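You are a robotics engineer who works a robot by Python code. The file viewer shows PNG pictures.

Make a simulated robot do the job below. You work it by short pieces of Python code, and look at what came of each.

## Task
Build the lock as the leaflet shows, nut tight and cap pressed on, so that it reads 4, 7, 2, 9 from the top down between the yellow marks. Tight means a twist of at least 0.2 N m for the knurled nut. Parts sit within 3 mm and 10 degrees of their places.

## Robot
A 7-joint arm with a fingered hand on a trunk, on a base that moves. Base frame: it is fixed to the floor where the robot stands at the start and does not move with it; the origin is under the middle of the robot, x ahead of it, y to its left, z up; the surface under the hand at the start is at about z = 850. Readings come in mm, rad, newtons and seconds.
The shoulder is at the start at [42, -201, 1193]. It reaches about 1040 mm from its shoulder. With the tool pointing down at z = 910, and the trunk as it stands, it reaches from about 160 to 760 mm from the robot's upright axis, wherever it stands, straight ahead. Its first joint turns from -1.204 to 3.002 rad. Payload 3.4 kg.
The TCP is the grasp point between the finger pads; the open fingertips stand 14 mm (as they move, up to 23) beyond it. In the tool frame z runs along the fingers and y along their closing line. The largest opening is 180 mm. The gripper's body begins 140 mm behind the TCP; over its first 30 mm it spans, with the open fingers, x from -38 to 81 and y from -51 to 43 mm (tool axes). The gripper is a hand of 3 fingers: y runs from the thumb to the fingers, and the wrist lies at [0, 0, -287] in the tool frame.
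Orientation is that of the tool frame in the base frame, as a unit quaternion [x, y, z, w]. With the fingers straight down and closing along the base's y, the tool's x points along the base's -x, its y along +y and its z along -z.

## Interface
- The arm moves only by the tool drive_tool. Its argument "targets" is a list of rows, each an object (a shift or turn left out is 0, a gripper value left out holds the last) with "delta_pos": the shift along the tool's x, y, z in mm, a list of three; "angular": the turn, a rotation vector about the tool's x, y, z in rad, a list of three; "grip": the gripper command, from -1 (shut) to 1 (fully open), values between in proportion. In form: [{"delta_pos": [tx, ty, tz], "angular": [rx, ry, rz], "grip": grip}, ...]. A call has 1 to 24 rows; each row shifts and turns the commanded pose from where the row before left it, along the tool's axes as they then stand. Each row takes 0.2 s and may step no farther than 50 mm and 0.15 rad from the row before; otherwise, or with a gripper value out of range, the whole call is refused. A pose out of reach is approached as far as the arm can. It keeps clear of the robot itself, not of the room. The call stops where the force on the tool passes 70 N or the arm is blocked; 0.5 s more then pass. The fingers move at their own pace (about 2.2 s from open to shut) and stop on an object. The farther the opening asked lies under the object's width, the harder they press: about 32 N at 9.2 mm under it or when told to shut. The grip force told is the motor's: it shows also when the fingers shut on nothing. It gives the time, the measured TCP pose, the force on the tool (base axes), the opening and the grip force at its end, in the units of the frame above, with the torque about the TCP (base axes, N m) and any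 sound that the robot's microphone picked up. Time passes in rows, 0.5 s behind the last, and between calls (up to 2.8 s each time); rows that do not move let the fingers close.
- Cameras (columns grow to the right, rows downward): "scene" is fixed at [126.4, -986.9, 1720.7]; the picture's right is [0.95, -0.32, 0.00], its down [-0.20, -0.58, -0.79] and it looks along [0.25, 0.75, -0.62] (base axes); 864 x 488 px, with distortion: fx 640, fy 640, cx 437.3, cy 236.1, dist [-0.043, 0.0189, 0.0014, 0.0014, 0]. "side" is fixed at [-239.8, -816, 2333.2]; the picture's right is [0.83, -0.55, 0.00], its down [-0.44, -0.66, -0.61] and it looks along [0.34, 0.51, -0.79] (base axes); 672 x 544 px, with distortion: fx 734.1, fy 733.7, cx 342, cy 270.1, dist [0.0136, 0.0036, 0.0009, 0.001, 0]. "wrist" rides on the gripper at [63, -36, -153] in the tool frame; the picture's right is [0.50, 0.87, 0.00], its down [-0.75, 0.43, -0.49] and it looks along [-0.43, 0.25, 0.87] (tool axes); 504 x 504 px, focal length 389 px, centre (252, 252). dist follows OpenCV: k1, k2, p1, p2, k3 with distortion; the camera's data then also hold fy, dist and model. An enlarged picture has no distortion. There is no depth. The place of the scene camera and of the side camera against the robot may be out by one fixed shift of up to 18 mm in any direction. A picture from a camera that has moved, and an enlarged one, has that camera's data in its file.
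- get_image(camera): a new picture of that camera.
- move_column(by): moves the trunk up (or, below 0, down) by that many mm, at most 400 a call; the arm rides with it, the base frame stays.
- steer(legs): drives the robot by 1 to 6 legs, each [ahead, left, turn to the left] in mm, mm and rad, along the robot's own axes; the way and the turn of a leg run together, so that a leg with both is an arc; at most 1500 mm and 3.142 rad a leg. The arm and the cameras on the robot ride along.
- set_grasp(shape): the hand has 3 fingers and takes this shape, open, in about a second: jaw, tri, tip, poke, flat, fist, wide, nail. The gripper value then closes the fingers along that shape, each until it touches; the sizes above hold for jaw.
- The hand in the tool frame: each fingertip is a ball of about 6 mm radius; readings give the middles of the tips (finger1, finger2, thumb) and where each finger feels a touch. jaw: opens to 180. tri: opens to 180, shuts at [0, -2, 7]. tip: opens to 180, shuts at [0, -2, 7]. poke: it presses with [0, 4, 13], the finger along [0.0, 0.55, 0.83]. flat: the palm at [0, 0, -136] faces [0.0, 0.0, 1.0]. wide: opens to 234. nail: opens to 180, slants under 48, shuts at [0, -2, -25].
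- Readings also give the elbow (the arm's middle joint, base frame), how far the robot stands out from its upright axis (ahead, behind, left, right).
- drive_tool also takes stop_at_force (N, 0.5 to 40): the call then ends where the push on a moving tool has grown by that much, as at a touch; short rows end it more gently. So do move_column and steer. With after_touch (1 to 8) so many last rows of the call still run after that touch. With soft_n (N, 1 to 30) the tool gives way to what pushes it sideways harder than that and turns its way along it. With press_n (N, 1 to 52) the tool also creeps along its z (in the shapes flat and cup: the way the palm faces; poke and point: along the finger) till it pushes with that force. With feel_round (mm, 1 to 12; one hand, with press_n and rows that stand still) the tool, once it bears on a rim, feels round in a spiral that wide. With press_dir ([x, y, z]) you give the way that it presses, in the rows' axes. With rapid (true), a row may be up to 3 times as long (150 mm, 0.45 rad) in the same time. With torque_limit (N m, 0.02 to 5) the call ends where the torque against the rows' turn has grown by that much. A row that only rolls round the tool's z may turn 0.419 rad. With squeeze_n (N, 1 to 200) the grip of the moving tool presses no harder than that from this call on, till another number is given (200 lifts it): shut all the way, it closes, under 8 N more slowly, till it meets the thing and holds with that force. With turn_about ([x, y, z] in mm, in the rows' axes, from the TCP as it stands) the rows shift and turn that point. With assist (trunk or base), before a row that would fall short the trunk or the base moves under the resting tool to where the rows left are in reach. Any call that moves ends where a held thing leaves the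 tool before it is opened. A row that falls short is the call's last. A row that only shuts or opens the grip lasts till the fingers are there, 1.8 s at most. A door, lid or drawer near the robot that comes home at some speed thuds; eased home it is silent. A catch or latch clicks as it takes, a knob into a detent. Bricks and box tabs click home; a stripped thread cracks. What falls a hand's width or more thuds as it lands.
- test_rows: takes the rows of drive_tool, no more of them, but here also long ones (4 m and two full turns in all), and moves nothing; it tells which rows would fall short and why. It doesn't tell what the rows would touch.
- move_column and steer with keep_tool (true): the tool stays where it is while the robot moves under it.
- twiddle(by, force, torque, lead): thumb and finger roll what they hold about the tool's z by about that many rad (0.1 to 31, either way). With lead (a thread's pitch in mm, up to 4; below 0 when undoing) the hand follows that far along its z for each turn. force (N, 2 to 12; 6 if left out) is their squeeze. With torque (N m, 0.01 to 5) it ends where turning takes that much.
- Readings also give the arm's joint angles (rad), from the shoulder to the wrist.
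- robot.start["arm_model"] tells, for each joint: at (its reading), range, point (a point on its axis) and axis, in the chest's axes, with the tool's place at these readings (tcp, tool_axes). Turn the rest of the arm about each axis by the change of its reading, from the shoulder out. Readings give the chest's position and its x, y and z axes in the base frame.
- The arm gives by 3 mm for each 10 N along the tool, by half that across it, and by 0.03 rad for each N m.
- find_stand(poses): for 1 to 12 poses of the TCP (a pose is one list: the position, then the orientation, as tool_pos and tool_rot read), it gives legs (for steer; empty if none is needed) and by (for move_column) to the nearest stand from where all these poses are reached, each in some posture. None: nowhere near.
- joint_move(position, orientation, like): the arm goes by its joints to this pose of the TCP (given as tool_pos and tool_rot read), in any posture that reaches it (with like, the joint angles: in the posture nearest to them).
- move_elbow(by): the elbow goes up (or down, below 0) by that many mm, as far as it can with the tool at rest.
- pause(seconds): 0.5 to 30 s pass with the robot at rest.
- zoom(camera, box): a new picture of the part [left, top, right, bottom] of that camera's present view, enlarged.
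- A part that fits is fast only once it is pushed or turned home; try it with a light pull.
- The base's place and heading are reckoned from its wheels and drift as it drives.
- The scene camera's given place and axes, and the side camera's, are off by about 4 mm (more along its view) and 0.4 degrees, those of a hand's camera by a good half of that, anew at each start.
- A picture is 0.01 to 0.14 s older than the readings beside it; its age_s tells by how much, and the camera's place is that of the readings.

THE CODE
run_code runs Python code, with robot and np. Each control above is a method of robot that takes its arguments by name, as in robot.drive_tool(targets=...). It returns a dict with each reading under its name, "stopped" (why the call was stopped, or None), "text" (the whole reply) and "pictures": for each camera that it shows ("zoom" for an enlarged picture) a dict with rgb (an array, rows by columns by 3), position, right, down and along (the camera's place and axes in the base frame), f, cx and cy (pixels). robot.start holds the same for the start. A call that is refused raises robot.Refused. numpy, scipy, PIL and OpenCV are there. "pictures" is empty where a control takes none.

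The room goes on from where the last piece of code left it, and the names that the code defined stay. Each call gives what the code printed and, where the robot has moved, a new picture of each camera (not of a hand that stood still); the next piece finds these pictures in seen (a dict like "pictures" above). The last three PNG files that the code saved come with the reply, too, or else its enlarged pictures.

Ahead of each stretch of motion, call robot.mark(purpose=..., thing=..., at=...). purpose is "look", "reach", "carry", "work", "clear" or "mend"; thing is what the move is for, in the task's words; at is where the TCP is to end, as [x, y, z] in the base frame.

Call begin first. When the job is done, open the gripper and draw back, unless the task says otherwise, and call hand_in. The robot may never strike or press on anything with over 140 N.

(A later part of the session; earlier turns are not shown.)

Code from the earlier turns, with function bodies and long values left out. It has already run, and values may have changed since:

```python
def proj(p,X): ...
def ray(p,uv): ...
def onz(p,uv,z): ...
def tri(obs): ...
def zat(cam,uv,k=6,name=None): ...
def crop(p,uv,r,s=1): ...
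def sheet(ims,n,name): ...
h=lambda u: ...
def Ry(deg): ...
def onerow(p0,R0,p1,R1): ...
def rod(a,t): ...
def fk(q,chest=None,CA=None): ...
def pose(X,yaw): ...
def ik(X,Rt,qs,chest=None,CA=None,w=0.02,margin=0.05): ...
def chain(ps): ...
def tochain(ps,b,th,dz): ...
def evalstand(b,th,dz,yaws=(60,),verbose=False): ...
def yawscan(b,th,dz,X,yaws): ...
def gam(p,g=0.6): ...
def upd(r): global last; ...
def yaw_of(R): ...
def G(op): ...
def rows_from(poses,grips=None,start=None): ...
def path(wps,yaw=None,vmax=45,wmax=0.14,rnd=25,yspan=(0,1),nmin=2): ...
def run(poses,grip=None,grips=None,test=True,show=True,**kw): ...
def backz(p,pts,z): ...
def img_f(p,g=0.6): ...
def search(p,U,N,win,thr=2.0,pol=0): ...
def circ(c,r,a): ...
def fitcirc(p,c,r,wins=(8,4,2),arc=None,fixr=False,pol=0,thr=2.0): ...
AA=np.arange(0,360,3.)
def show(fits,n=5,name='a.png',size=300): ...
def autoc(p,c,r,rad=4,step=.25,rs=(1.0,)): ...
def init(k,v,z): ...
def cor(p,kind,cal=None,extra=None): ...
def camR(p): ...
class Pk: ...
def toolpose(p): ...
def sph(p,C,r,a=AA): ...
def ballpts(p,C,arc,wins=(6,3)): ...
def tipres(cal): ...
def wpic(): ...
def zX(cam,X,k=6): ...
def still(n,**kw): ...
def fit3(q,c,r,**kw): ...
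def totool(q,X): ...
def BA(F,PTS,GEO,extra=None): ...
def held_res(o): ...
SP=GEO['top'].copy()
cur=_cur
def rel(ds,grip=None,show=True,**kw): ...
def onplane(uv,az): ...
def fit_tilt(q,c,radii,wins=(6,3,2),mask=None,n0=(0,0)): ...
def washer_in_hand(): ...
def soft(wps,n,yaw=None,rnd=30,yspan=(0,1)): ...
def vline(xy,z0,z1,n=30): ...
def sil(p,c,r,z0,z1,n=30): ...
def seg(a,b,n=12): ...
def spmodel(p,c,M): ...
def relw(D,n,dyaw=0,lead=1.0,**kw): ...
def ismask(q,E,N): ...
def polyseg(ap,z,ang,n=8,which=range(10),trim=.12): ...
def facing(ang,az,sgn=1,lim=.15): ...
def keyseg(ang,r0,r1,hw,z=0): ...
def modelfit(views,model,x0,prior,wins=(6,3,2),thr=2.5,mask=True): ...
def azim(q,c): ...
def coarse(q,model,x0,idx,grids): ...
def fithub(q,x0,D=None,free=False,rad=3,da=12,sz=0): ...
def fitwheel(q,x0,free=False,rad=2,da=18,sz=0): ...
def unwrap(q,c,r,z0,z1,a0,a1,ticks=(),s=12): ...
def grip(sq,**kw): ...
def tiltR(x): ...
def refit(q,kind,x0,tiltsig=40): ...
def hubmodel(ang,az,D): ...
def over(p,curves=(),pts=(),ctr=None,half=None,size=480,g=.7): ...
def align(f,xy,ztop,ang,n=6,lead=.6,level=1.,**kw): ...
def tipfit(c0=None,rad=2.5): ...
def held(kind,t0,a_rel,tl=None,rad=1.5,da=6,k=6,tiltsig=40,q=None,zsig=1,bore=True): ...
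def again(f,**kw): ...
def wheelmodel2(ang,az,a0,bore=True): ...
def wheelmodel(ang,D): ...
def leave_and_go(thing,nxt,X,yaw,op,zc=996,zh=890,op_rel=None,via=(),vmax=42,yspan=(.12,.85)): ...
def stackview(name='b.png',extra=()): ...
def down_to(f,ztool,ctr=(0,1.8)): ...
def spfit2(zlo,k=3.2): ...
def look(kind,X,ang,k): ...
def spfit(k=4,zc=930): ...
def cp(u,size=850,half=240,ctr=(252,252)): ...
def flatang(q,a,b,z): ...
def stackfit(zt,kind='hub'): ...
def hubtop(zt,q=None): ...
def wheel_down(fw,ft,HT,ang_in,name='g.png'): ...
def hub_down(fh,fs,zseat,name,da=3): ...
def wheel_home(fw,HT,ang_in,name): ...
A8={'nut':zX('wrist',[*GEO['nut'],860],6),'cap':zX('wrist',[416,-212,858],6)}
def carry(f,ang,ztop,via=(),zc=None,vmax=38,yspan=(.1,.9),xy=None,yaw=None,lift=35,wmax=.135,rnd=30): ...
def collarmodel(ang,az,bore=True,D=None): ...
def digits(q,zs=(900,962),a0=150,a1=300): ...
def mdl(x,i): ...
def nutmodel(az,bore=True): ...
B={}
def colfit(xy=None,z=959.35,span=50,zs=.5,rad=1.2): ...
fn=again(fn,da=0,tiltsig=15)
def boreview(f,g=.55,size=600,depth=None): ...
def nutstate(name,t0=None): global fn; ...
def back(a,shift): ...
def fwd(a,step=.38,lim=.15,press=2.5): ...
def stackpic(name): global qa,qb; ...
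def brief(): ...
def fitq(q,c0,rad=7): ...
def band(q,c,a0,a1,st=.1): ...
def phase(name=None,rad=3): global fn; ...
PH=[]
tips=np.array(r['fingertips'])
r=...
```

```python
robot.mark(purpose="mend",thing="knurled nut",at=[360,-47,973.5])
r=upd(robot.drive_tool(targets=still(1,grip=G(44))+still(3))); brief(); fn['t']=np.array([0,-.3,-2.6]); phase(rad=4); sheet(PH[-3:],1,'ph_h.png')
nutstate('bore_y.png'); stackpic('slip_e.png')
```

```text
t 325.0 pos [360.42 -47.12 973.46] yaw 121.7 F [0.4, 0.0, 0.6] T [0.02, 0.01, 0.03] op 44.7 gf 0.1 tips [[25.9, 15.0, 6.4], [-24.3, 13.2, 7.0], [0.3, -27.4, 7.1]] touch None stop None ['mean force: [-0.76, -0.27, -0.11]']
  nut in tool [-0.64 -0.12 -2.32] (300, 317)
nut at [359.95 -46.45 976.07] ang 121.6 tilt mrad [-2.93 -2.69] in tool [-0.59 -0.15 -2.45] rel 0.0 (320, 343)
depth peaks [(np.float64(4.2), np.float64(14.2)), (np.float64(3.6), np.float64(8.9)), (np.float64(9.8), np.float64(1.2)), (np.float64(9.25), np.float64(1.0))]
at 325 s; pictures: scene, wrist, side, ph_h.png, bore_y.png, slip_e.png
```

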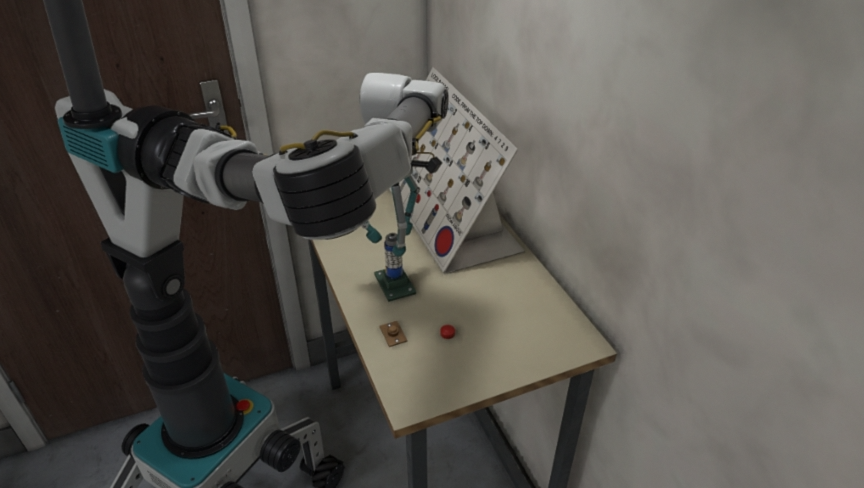

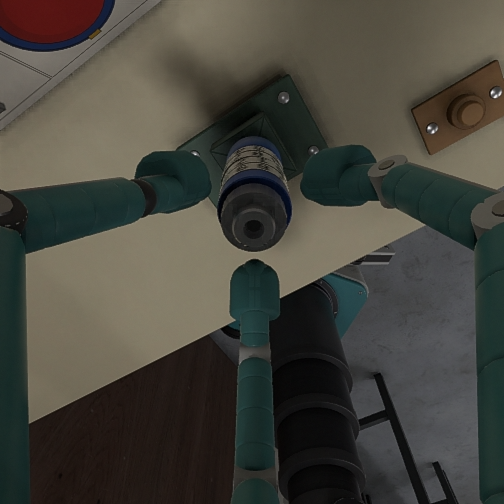

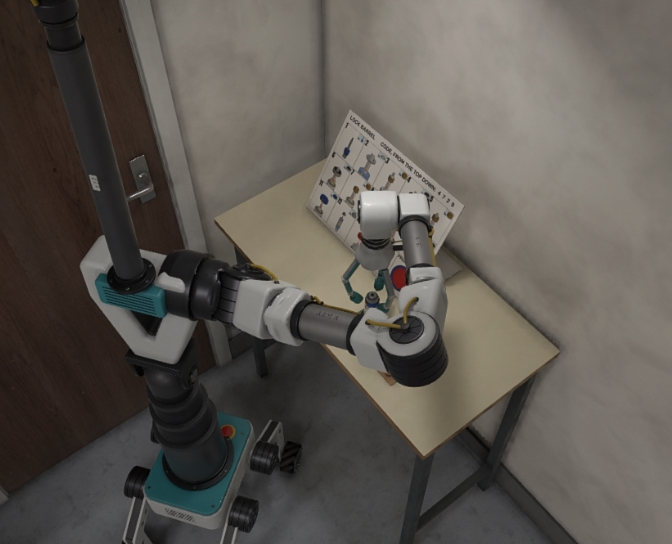

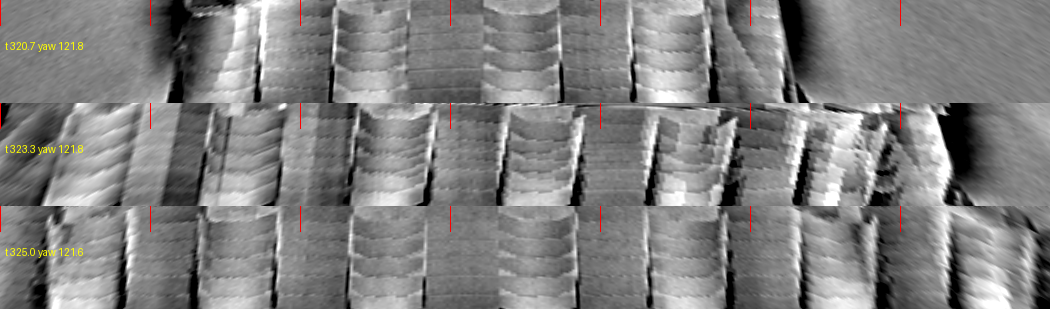

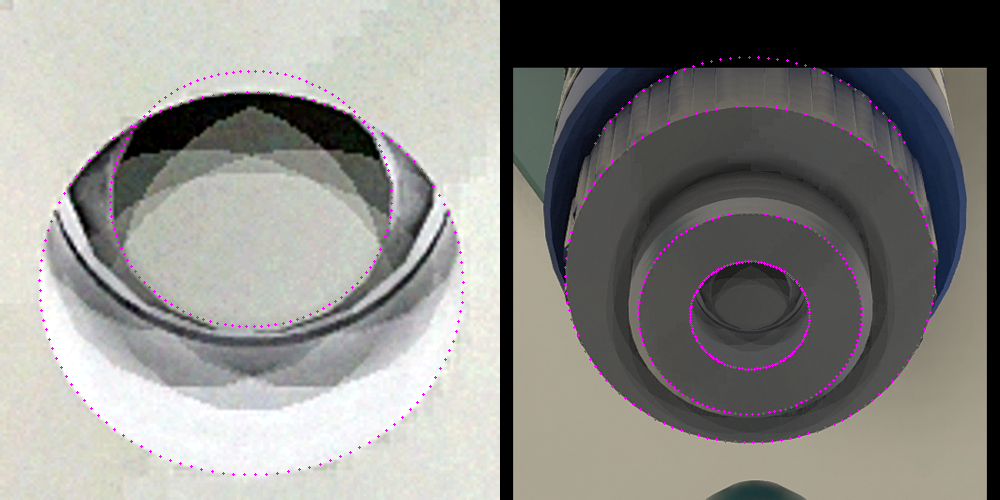

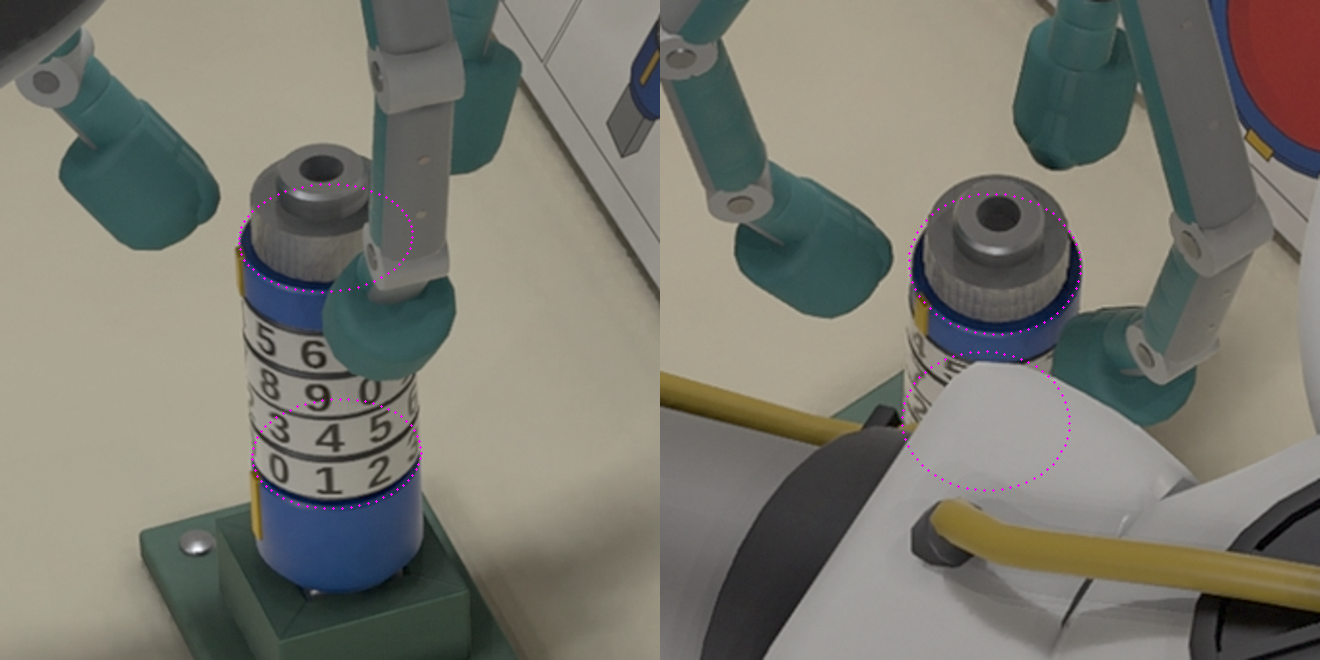

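```python
robot.mark(purpose="work",thing="knurled nut",at=[360,-46.7,973])
r=upd(robot.drive_tool(targets=[dict(delta_pos=[-.6,.3,.5],grip=G(18.5))]+still(4),squeeze_n=200)); brief(); fn['t']=np.array([0.,-.4,-2.9]); phase(rad=3)
nutstate('bore_z.png')
```

```text
t 326.6 pos [359.73 -46.33 971.79] yaw 121.6 F [0.1, -0.8, -1.2] T [-0.09, 0.07, -0.13] op 25.7 gf 25.0 tips [[11.9, 8.1, 5.5], [-13.6, 7.6, 6.2], [0.3, -14.7, 4.9]] touch [[10.4, 6.8, 8.2], [-11.6, 7.9, 8.4], [0.2, -13.0, 4.8]] stop None ['mean force: [0.1, -0.58, 0.37]']
  nut in tool [-0.45  0.14 -3.06] (227, 246)
nut at [358.98 -47.01 974.24] ang 121.6 tilt mrad [-4.41 -9.78] in tool [-0.37  0.08 -3.27] rel 0.0 (238, 251)
depth peaks [(np.float64(3.8), np.float64(19.9)), (np.float64(3.1), np.float64(9.3)), (np.float64(9.6), np.float64(1.3)), (np.float64(9.3), np.float64(1.3))]
at 327 s; pictures: scene, wrist, side, bore_z.png
```

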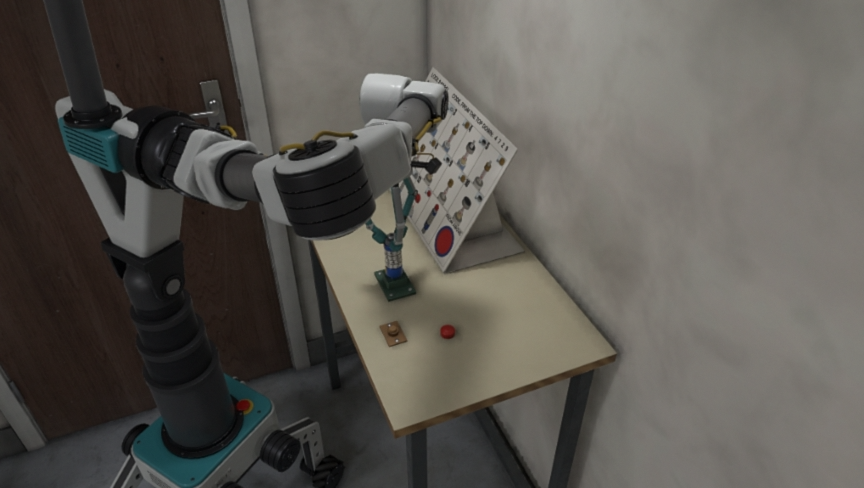

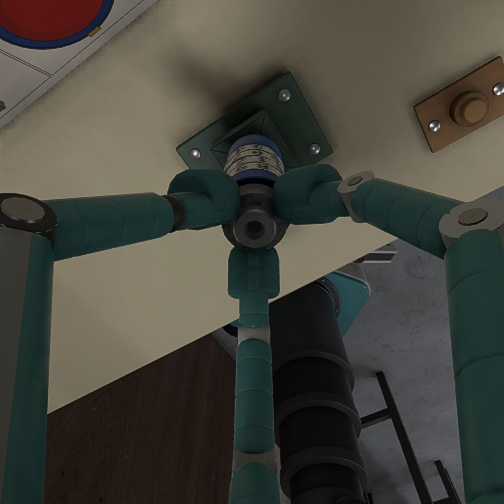

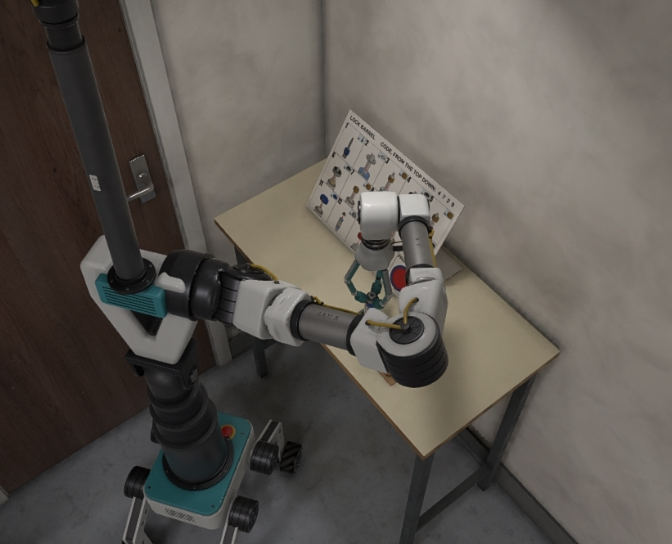

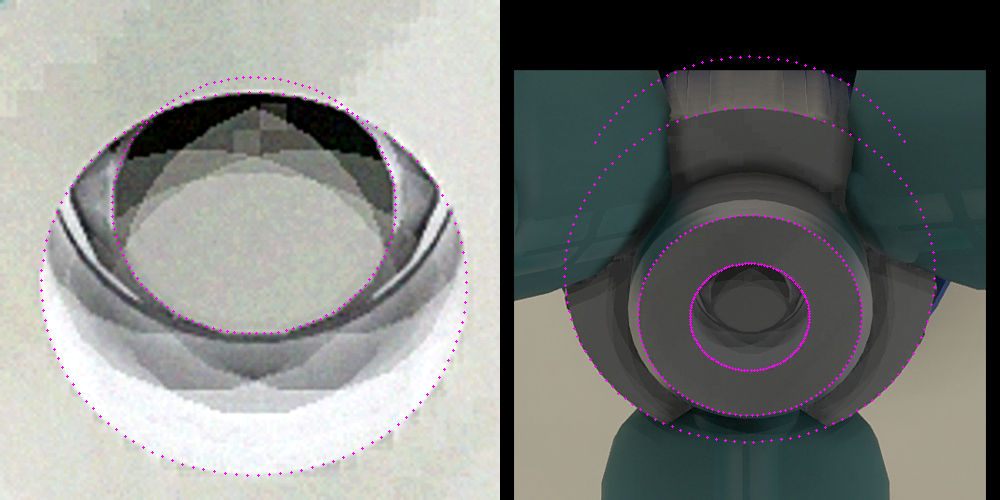

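```python
def lag(r):
    t=np.array(r['fingertips']); a=np.degrees(np.arctan2(t[:,1],t[:,0])); return np.round((np.array([30,150,-90])-a+180)%360-180,0),np.round(t[:,2],1)
TS=[]
r=upd(robot.drive_tool(targets=[dict(angular=[0,0,.12])]*2)); brief(); print(lag(r)); TS.append(r['torque'][2]); phase(rad=3)
for i in range(7):
    L,Z=lag(r)
    if r['torque'][2]>=.29 or np.hypot(*r['wrist_force'][:2])>5 or L[:2].min()<-12 or L[:2].max()>32 or Z.min()<2.5: break
    if L[:2].mean()<12: r=upd(robot.drive_tool(targets=[dict(angular=[0,0,.06])]))
    else: r=upd(robot.pause(seconds=.5))
    brief(); print(lag(r)); TS.append(r['torque'][2])
phase(rad=4)
r=upd(robot.drive_tool(targets=still(1,grip=G(44))+still(2))); brief(); fn['t']=np.array([0,-.3,-3]); phase(rad=4); sheet(PH[-5:],1,'ph_i.png'); print(TS)
```

```text
t 327.6 pos [359.44 -45.84 972.34] yaw 108.2 F [0.0, 0.1, 0.1] T [-0.09, 0.04, 0.11] op 25.4 gf 25.0 tips [[14.6, 4.5, 4.5], [-11.1, 8.9, 4.6], [0.3, -14.7, 4.9]] touch [[13.0, 6.0, 7.0], [-10.9, 8.0, 5.8], [-0.2, -13.3, 5.1]] stop None []
(array([13.,  9., -1.]), array([4.5, 4.6, 4.9]))
  nut in tool [ 0.99 -0.02 -3.31] (218, 242)
t 328.5 pos [359.54 -46.67 972.32] yaw 104.7 F [1.3, 0.5, 0.3] T [-0.06, 0.04, 0.23] op 25.3 gf 25.4 tips [[14.6, 4.5, 4.5], [-11.3, 9.9, 5.7], [0.3, -14.7, 4.9]] touch [[13.3, 5.9, 9.0], [-10.4, 7.9, 8.6], [-1.2, -13.3, 5.0]] stop None []
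(array([13., 11., -1.]), array([4.5, 5.7, 4.9]))
t 329.0 pos [359.62 -46.65 972.28] yaw 104.8 F [0.7, 0.2, 0.4] T [-0.09, 0.01, 0.25] op 25.3 gf 24.8 tips [[14.6, 4.5, 4.5], [-11.3, 9.9, 5.7], [0.3, -14.7, 4.9]] touch [[13.6, 5.9, 8.2], [-10.9, 8.1, 9.1], [0.3, -12.0, 5.4]] stop None ['mean force: [0.24, 0.12, 0.26]']
(array([13., 11., -1.]), array([4.5, 5.7, 4.9]))
t 329.5 pos [359.67 -46.74 972.27] yaw 104.8 F [1.3, -1.0, 0.2] T [-0.1, 0.01, 0.3] op 25.4 gf 24.8 tips [[14.6, 4.5, 4.5], [-11.3, 9.9, 5.7], [0.3, -14.7, 4.9]] touch [[11.5, 5.8, 7.6], [-11.3, 8.4, 9.3], [-0.1, -12.6, 4.2]] stop None ['mean force: [0.89, 0.16, -0.03]']
(array([13., 11., -1.]), array([4.5, 5.7, 4.9]))
Traceback (most recent call last):
  File "code140", line 12, in <module>
    phase(rad=4)
    ~~~~~^^^^^^^
  File "code129", line 7, in phase
    q=zX('wrist',c0+[4.5*np.cos(np.radians(az)),4.5*np.sin(np.radians(az)),-6],6); c,n=fitq(q,c0,rad); fn['t']=totool(q,c); az=azim(q,c)
  File "code24", line 31, in zX
    return cor(zat(cam,proj(base,X)[0],k),kind)
               ~~~^^^^^^^^^^^^^^^^^^^^^^^
  File "code8", line 6, in zat
    return Z(cam,[float(l),float(t),float(l+w),float(t+h)],name)
TypeError: 'numpy.ndarray' object is not callable
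at 329 s; pictures: scene, wrist, side, 1823_zoom.png
```

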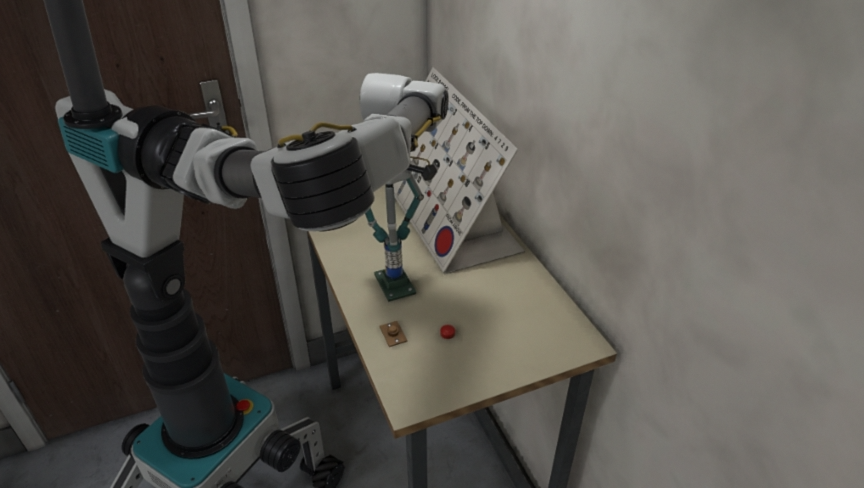

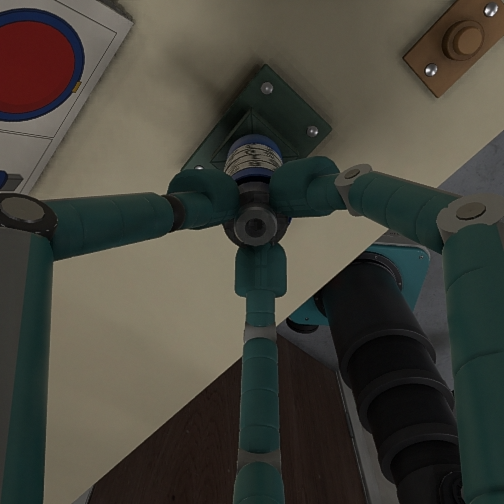

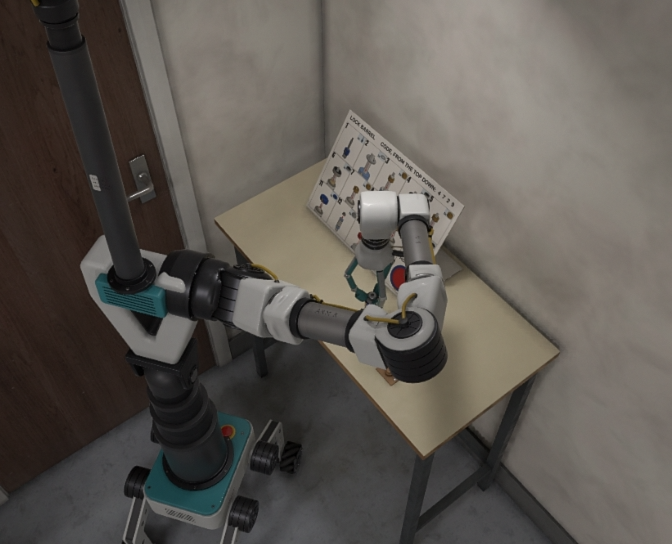

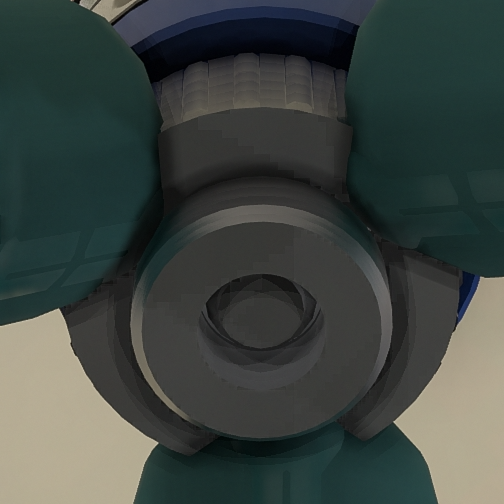

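```python
import linecache
src=None
for k in range(1,30):
    ls=linecache.getlines('code%d'%k)
    for i,l in enumerate(ls):
        if l.startswith('def Z('):
            j=i+1
            while j<len(ls) and ls[j].startswith((' ','\t')): j+=1
            src=''.join(ls[i:j])
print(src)
if src: exec(src)
r=upd(robot.pause(seconds=.5)); brief(); print(lag(r))
if src: phase(rad=4)
p,R=cur(); robot.mark(purpose="clear",thing="knurled nut",at=[float(p[0]),float(p[1]),1005])
r=upd(robot.drive_tool(targets=still(1,grip=G(44)))); brief()
if src: fn['t']=np.array([0,-.3,-3]); phase(rad=4); sheet(PH[-5:],1,'ph_i.png'); stackpic('slip_f.png')
```

```text
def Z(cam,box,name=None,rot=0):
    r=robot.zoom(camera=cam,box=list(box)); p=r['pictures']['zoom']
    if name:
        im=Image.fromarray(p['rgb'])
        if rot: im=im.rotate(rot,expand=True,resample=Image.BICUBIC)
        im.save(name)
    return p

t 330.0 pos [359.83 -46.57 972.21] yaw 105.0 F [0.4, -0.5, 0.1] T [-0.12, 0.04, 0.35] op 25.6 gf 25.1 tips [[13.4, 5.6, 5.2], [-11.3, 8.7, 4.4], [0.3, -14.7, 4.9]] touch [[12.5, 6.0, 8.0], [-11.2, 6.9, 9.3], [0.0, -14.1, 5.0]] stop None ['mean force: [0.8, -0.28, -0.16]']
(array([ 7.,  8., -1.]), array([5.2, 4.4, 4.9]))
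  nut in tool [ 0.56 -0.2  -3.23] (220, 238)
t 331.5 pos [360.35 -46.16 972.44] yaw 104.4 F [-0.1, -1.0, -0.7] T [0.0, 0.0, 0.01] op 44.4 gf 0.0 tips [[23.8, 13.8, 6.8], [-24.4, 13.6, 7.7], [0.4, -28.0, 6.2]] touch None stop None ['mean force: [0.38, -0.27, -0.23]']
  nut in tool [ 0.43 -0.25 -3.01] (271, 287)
at 332 s; pictures: scene, wrist, side, ph_i.png, slip_f.png
```

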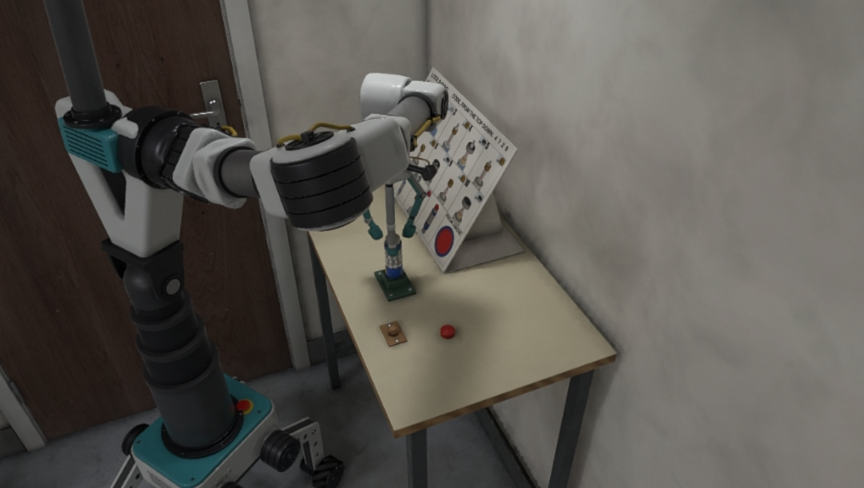

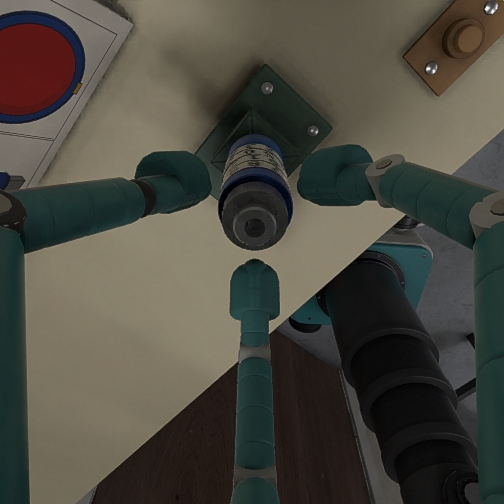

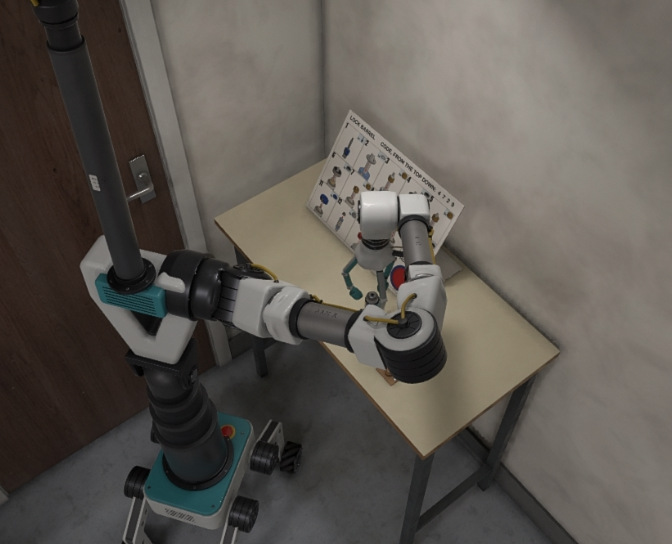

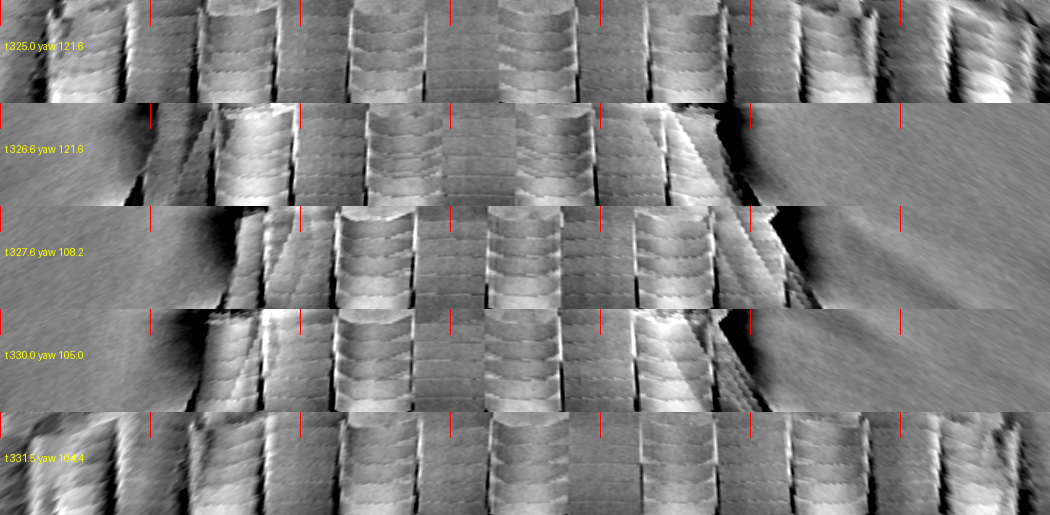

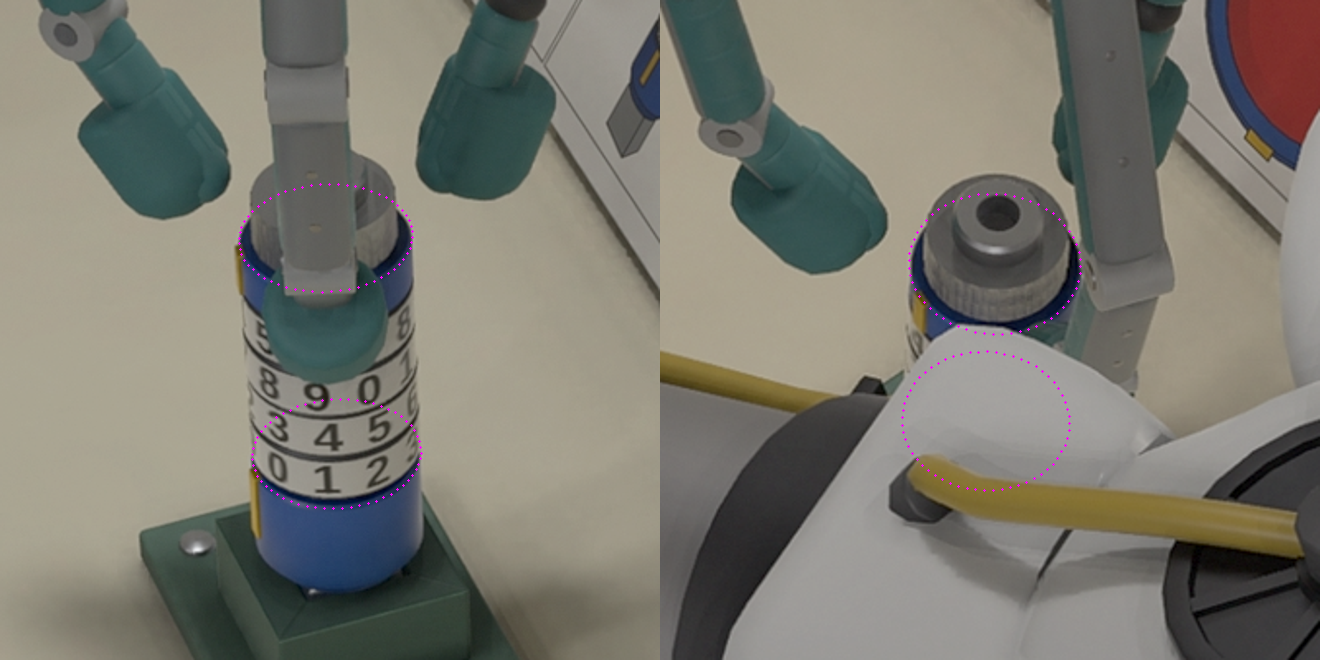

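```python
V=[A8['cap'],B['cap'],B['cap2']]
c0=np.array([415.5,-211.])
ims=[]
for q in V:
    az=azim(q,c0); ims.append(over(q,[circ([*c0,850],14,az+np.arange(-80,81,4.)),circ([*c0,856],14,az+np.arange(-80,81,4.)),circ([*c0,860],14,AA[::2])],ctr=(252,252),half=252,size=600,g=.6))
sheet(ims,2,'cap_a.png')
```

```text
at 332 s; pictures: cap_a.png
```

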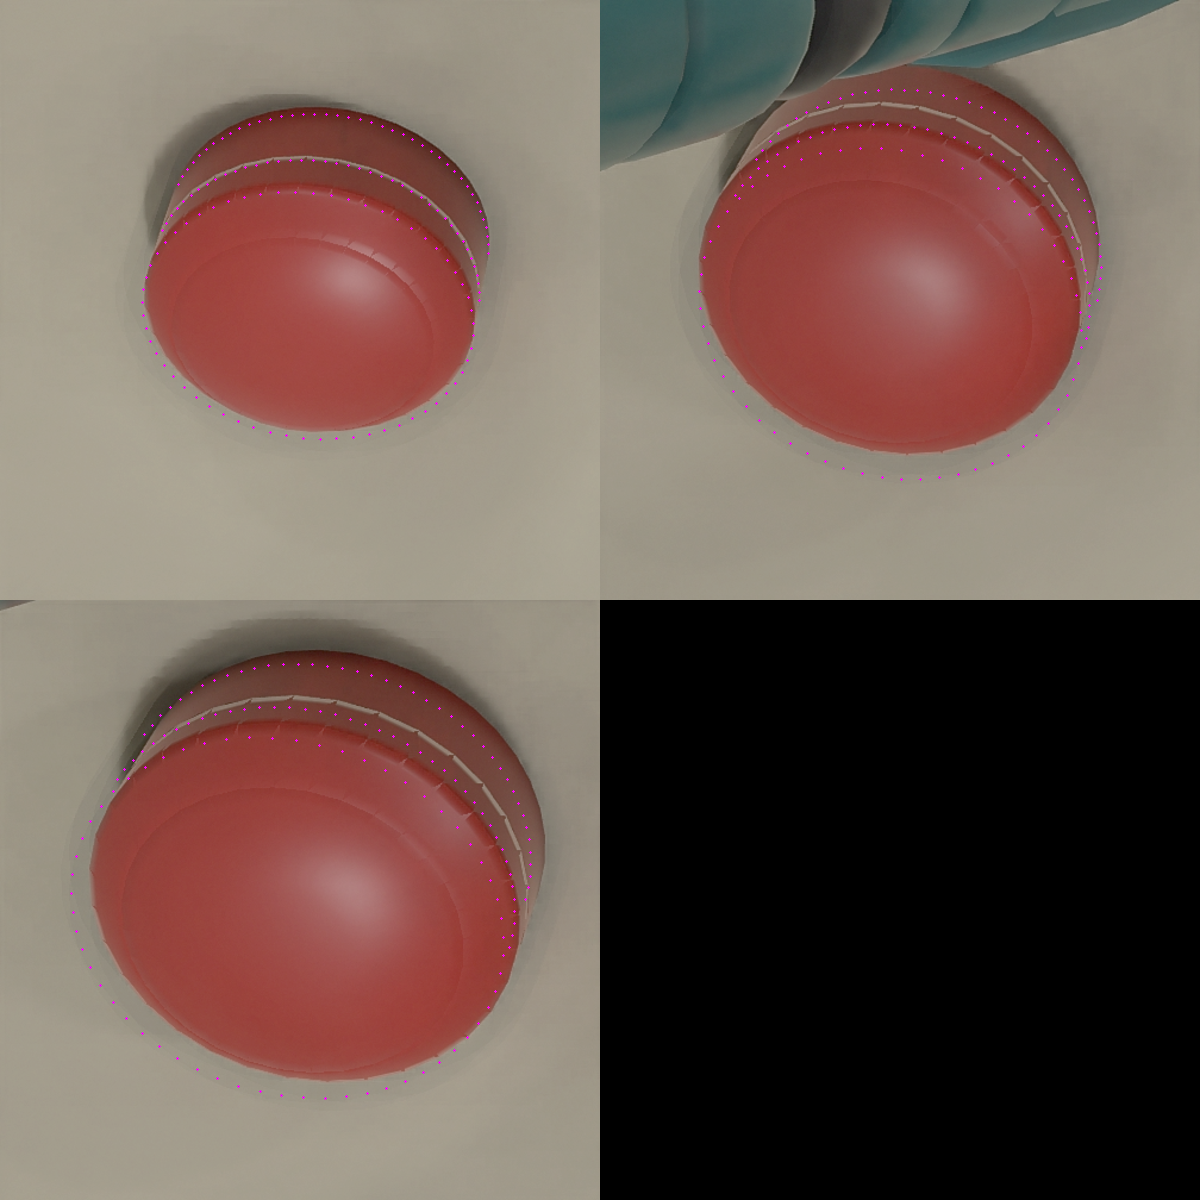

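```python
ims=[];PS=[]
for q in V:
    az=azim(q,c0)
    def mdl(x,i): return [circ([x[0],x[1],850],x[2],az+np.arange(-70,71,3.)),circ([x[0],x[1],850+x[3]],x[4],AA),circ([x[0],x[1],850+x[5]],x[6],az+np.arange(-120,121,4.))]
    g=np.arange(-3,3.01,.1); x=coarse(q,mdl,np.r_[c0,14,10,13.9,12,11.2,0],(0,1,7),(g,g,[0]))
    x,sd,n=modelfit([q],mdl,x,[3,3,.5,1,.5,1.5,1,0],wins=(6,4,2),thr=.8); print(x,sd,n); PS.append(x)
    ims.append(over(q,mdl(x,0),ctr=(252,252),half=252,size=600,g=.6))
sheet(ims,2,'cap_b.png')
```

```text
[ 414.77 -211.5    13.97    9.7    13.99   12.13   10.99    0.  ] [0.09 0.05 0.08 0.11 0.02 0.13 0.05 0.  ] (157, 200)
[ 415.36 -213.06   13.93    9.56   13.91   12.93   10.9     0.  ] [0.05 0.08 0.07 0.16 0.02 0.16 0.02 0.  ] (199, 216)
[ 414.29 -212.13   13.91    9.6    13.9    12.91   10.89    0.  ] [0.05 0.07 0.07 0.12 0.02 0.13 0.02 0.  ] (198, 220)
at 332 s; pictures: cap_b.png
```

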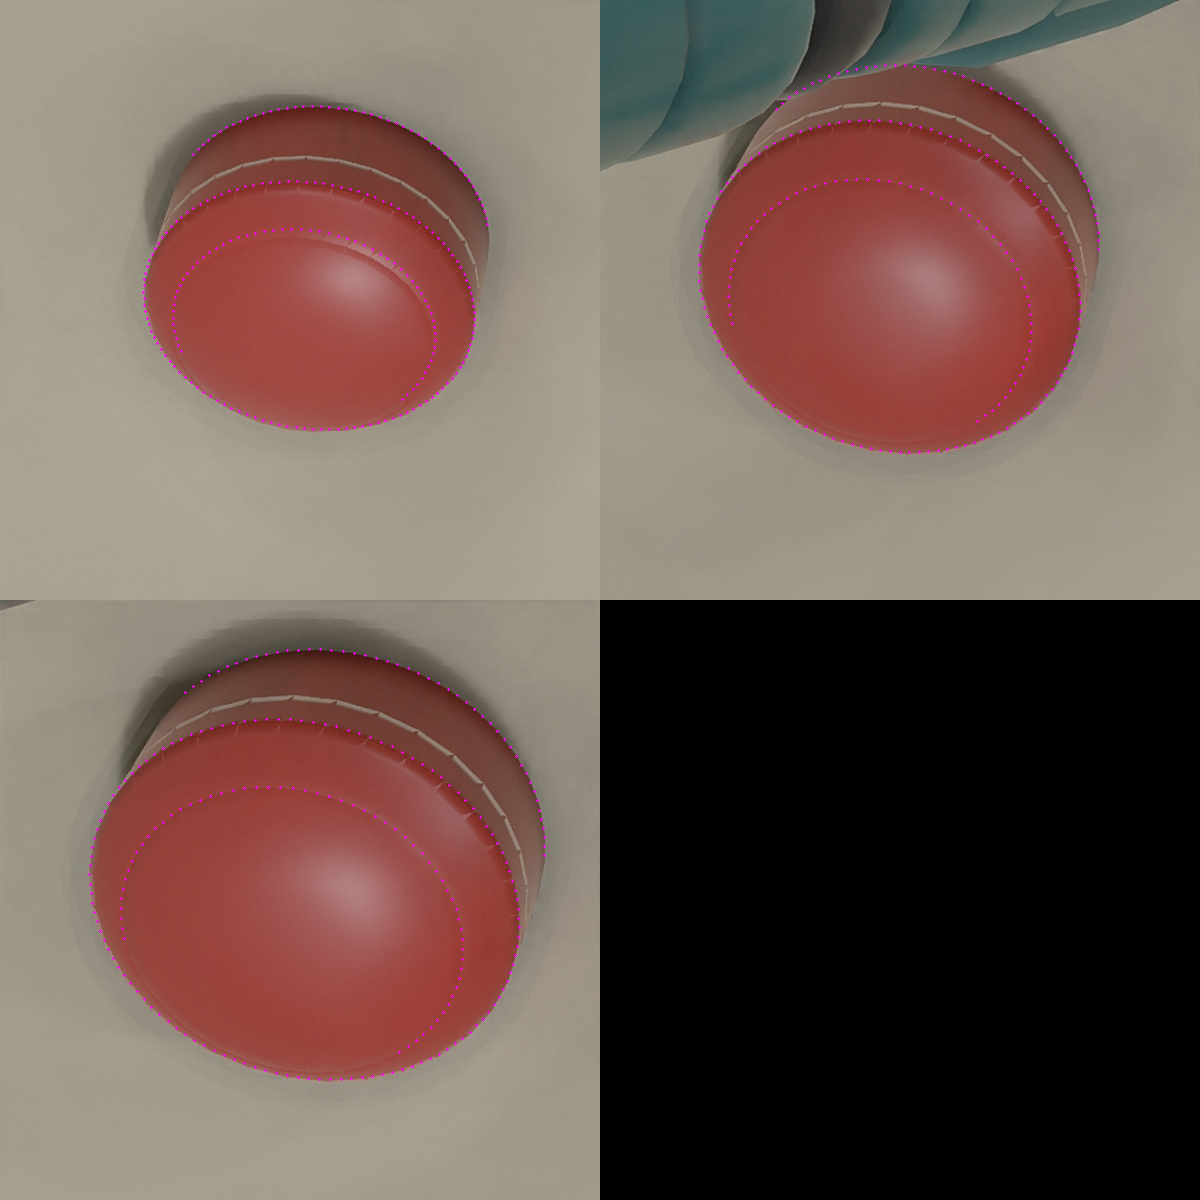

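```python
def capmodel(az):
    return [circ([0,0,-3.3],13.93,AA),circ([0,0,0],10.92,az+np.arange(-130,131,4.)),circ([0,0,-12.95],13.93,az+np.arange(-60,61,3.))]
p,R=cur(); X=np.array([414.8,-211.6]); d=X-p[:2]; d/=np.linalg.norm(d)
robot.mark(purpose="reach",thing="red cap",at=[414.8,-211.6,865])
P=path([[p[0],p[1],1006],[*(p[:2]+d*65),1006],[*X,940],[*X,890]],100,vmax=42,rnd=22); gs=[None]*len(P); gs[min(6,len(P)-1)]=G(41)
r=run(P,grips=gs)
fp=look('cap',[414.8,-211.6,863],0,6)
qs_,qd_=zX('scene',[359.45,-46.77,940],6),zX('side',[359.45,-46.77,940],6)
sheet([over(fp['p'],fp['curves'],size=600),over(qd_,[],ctr=proj(qd_,np.array([[359.45,-46.77,930]]))[0],half=150,size=600)],2,'cap_c.png')
```

```text
t 333.9 pos [ 414.16 -213.52  891.39] yaw 100.2 F [-0.6, -0.1, -0.6] T [0.0, 0.04, 0.01] op 40.4 gf 0.0 tips [[23.3, 13.0, 6.8], [-23.0, 13.8, 6.6], [0.2, -27.4, 6.8]] touch None stop None []
cap at [ 416.16 -211.55  862.36] ang -3.0 tilt mrad [-1.53 -0.05] in tool [-2.11 -2.48 28.71] rel -103.3 (204, 215)
at 334 s; pictures: scene, wrist, side, cap_c.png
```

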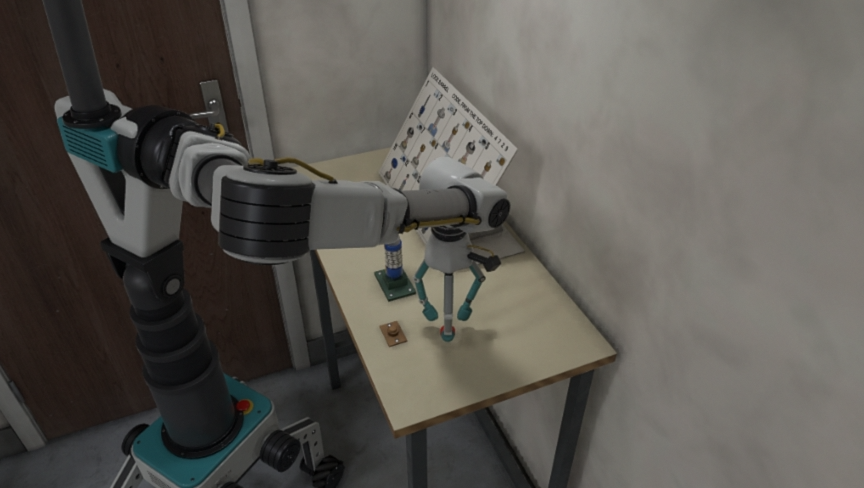

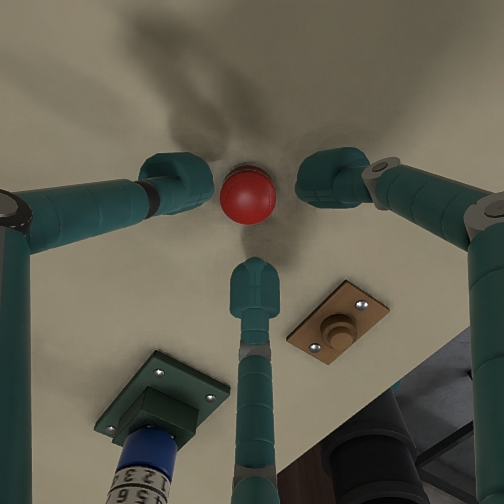

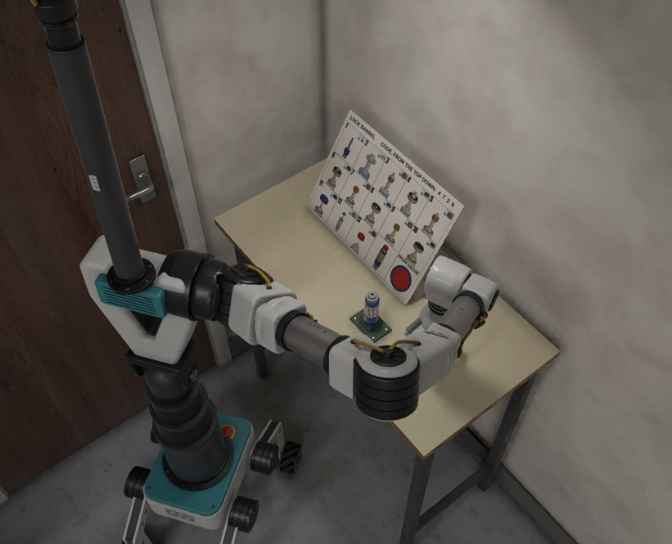

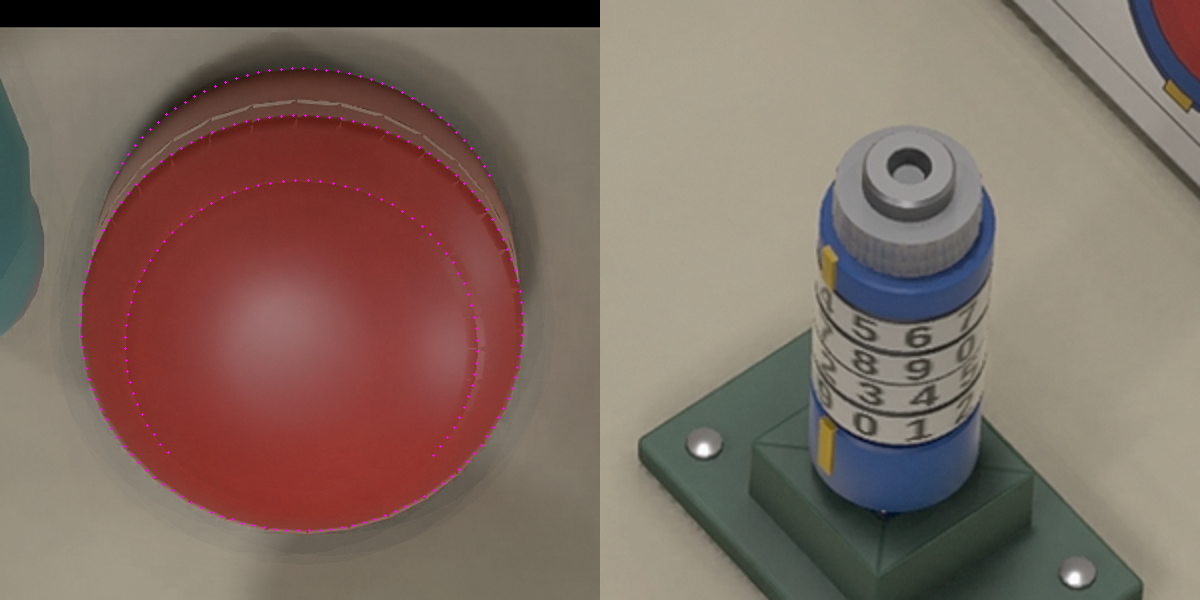

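```python
def axisfit(q):
    az=azim(q,SP)
    def model(x,i):
        c=lambda z:np.array([x[0]+x[2]*(z-903)/56,x[1]+x[3]*(z-903)/56,z+x[4]])
        cs=[np.array([c(z)+17*np.array([np.cos(np.radians(az+s*89.4)),np.sin(np.radians(az+s*89.4)),0]) for z in np.arange(886,958,1.5)]) for s in (1,-1)]
        return cs+[circ(c(903),17,az+np.arange(-70,71,4.))]
    x,sd,n=modelfit([q],model,np.r_[SP[:2],0,0,0],[1,1,.5,.5,.5],wins=(4,3,2),thr=1.5,mask=False); print(x,n); return x
xa=axisfit(qd_)
im=unwrap(qd_,np.r_[xa[:2]+xa[2:4]/2],17,884,962,150,270,177.1+36*np.arange(10),s=12)
im2=unwrap(qs_,np.r_[SP[:2]+[.2,.3]],17,884,962,190,310,177.1+36*np.arange(10),s=12)
sheet([im,im2],2,'dig_f.png')
```

```text
[360.4  -45.51   0.16  -0.1    0.25] (100, 115)
at 334 s; pictures: dig_f.png
```

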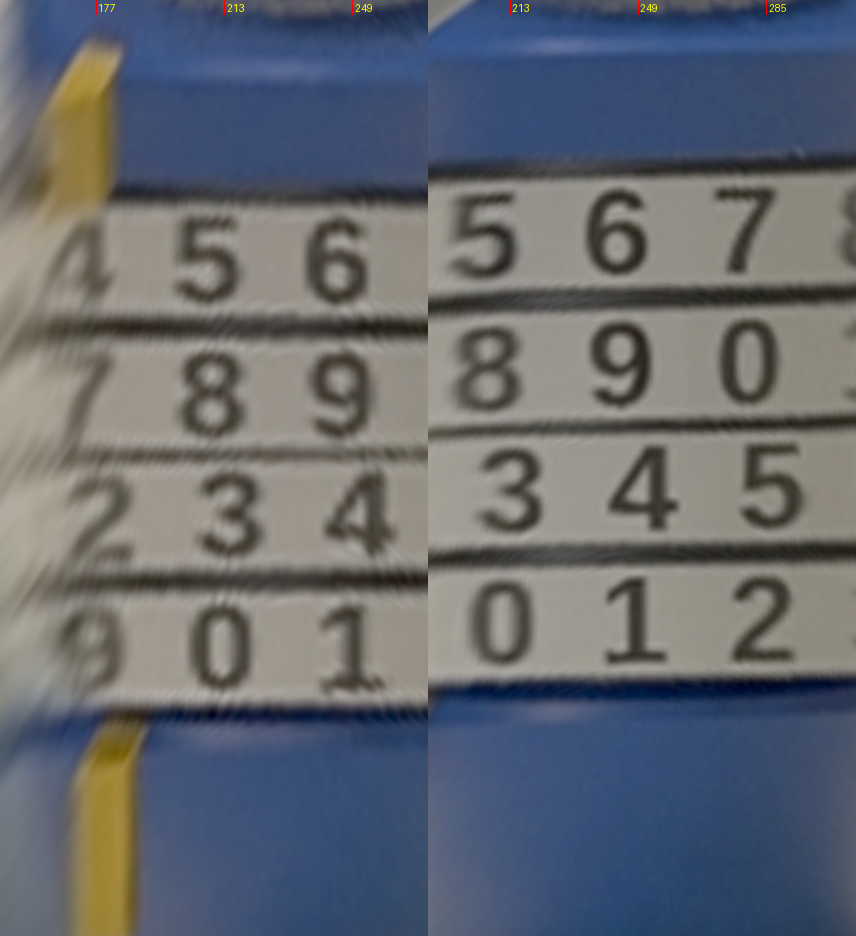

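```python
xb=axisfit(B['side'])
i0=unwrap(B['side'],np.r_[xb[:2]+xb[2:4]/2],17,884,962,150,270,184.1+36*np.arange(10),s=12)
i1=unwrap(qd_,np.r_[xa[:2]+xa[2:4]/2],17,884,962,150,270,184.1+36*np.arange(10),s=12)
sheet([i0,i1],2,'dig_g.png')
C_=np.array([[359.45,-46.77,920]])
sheet([over(q,[],ctr=proj(q,C_)[0],half=115,size=700) for q in (B['side'],qd_)],2,'dig_h.png')
```

```text
[360.5  -45.6    0.05  -0.03   0.25] (88, 114)
at 334 s; pictures: dig_g.png, dig_h.png
```

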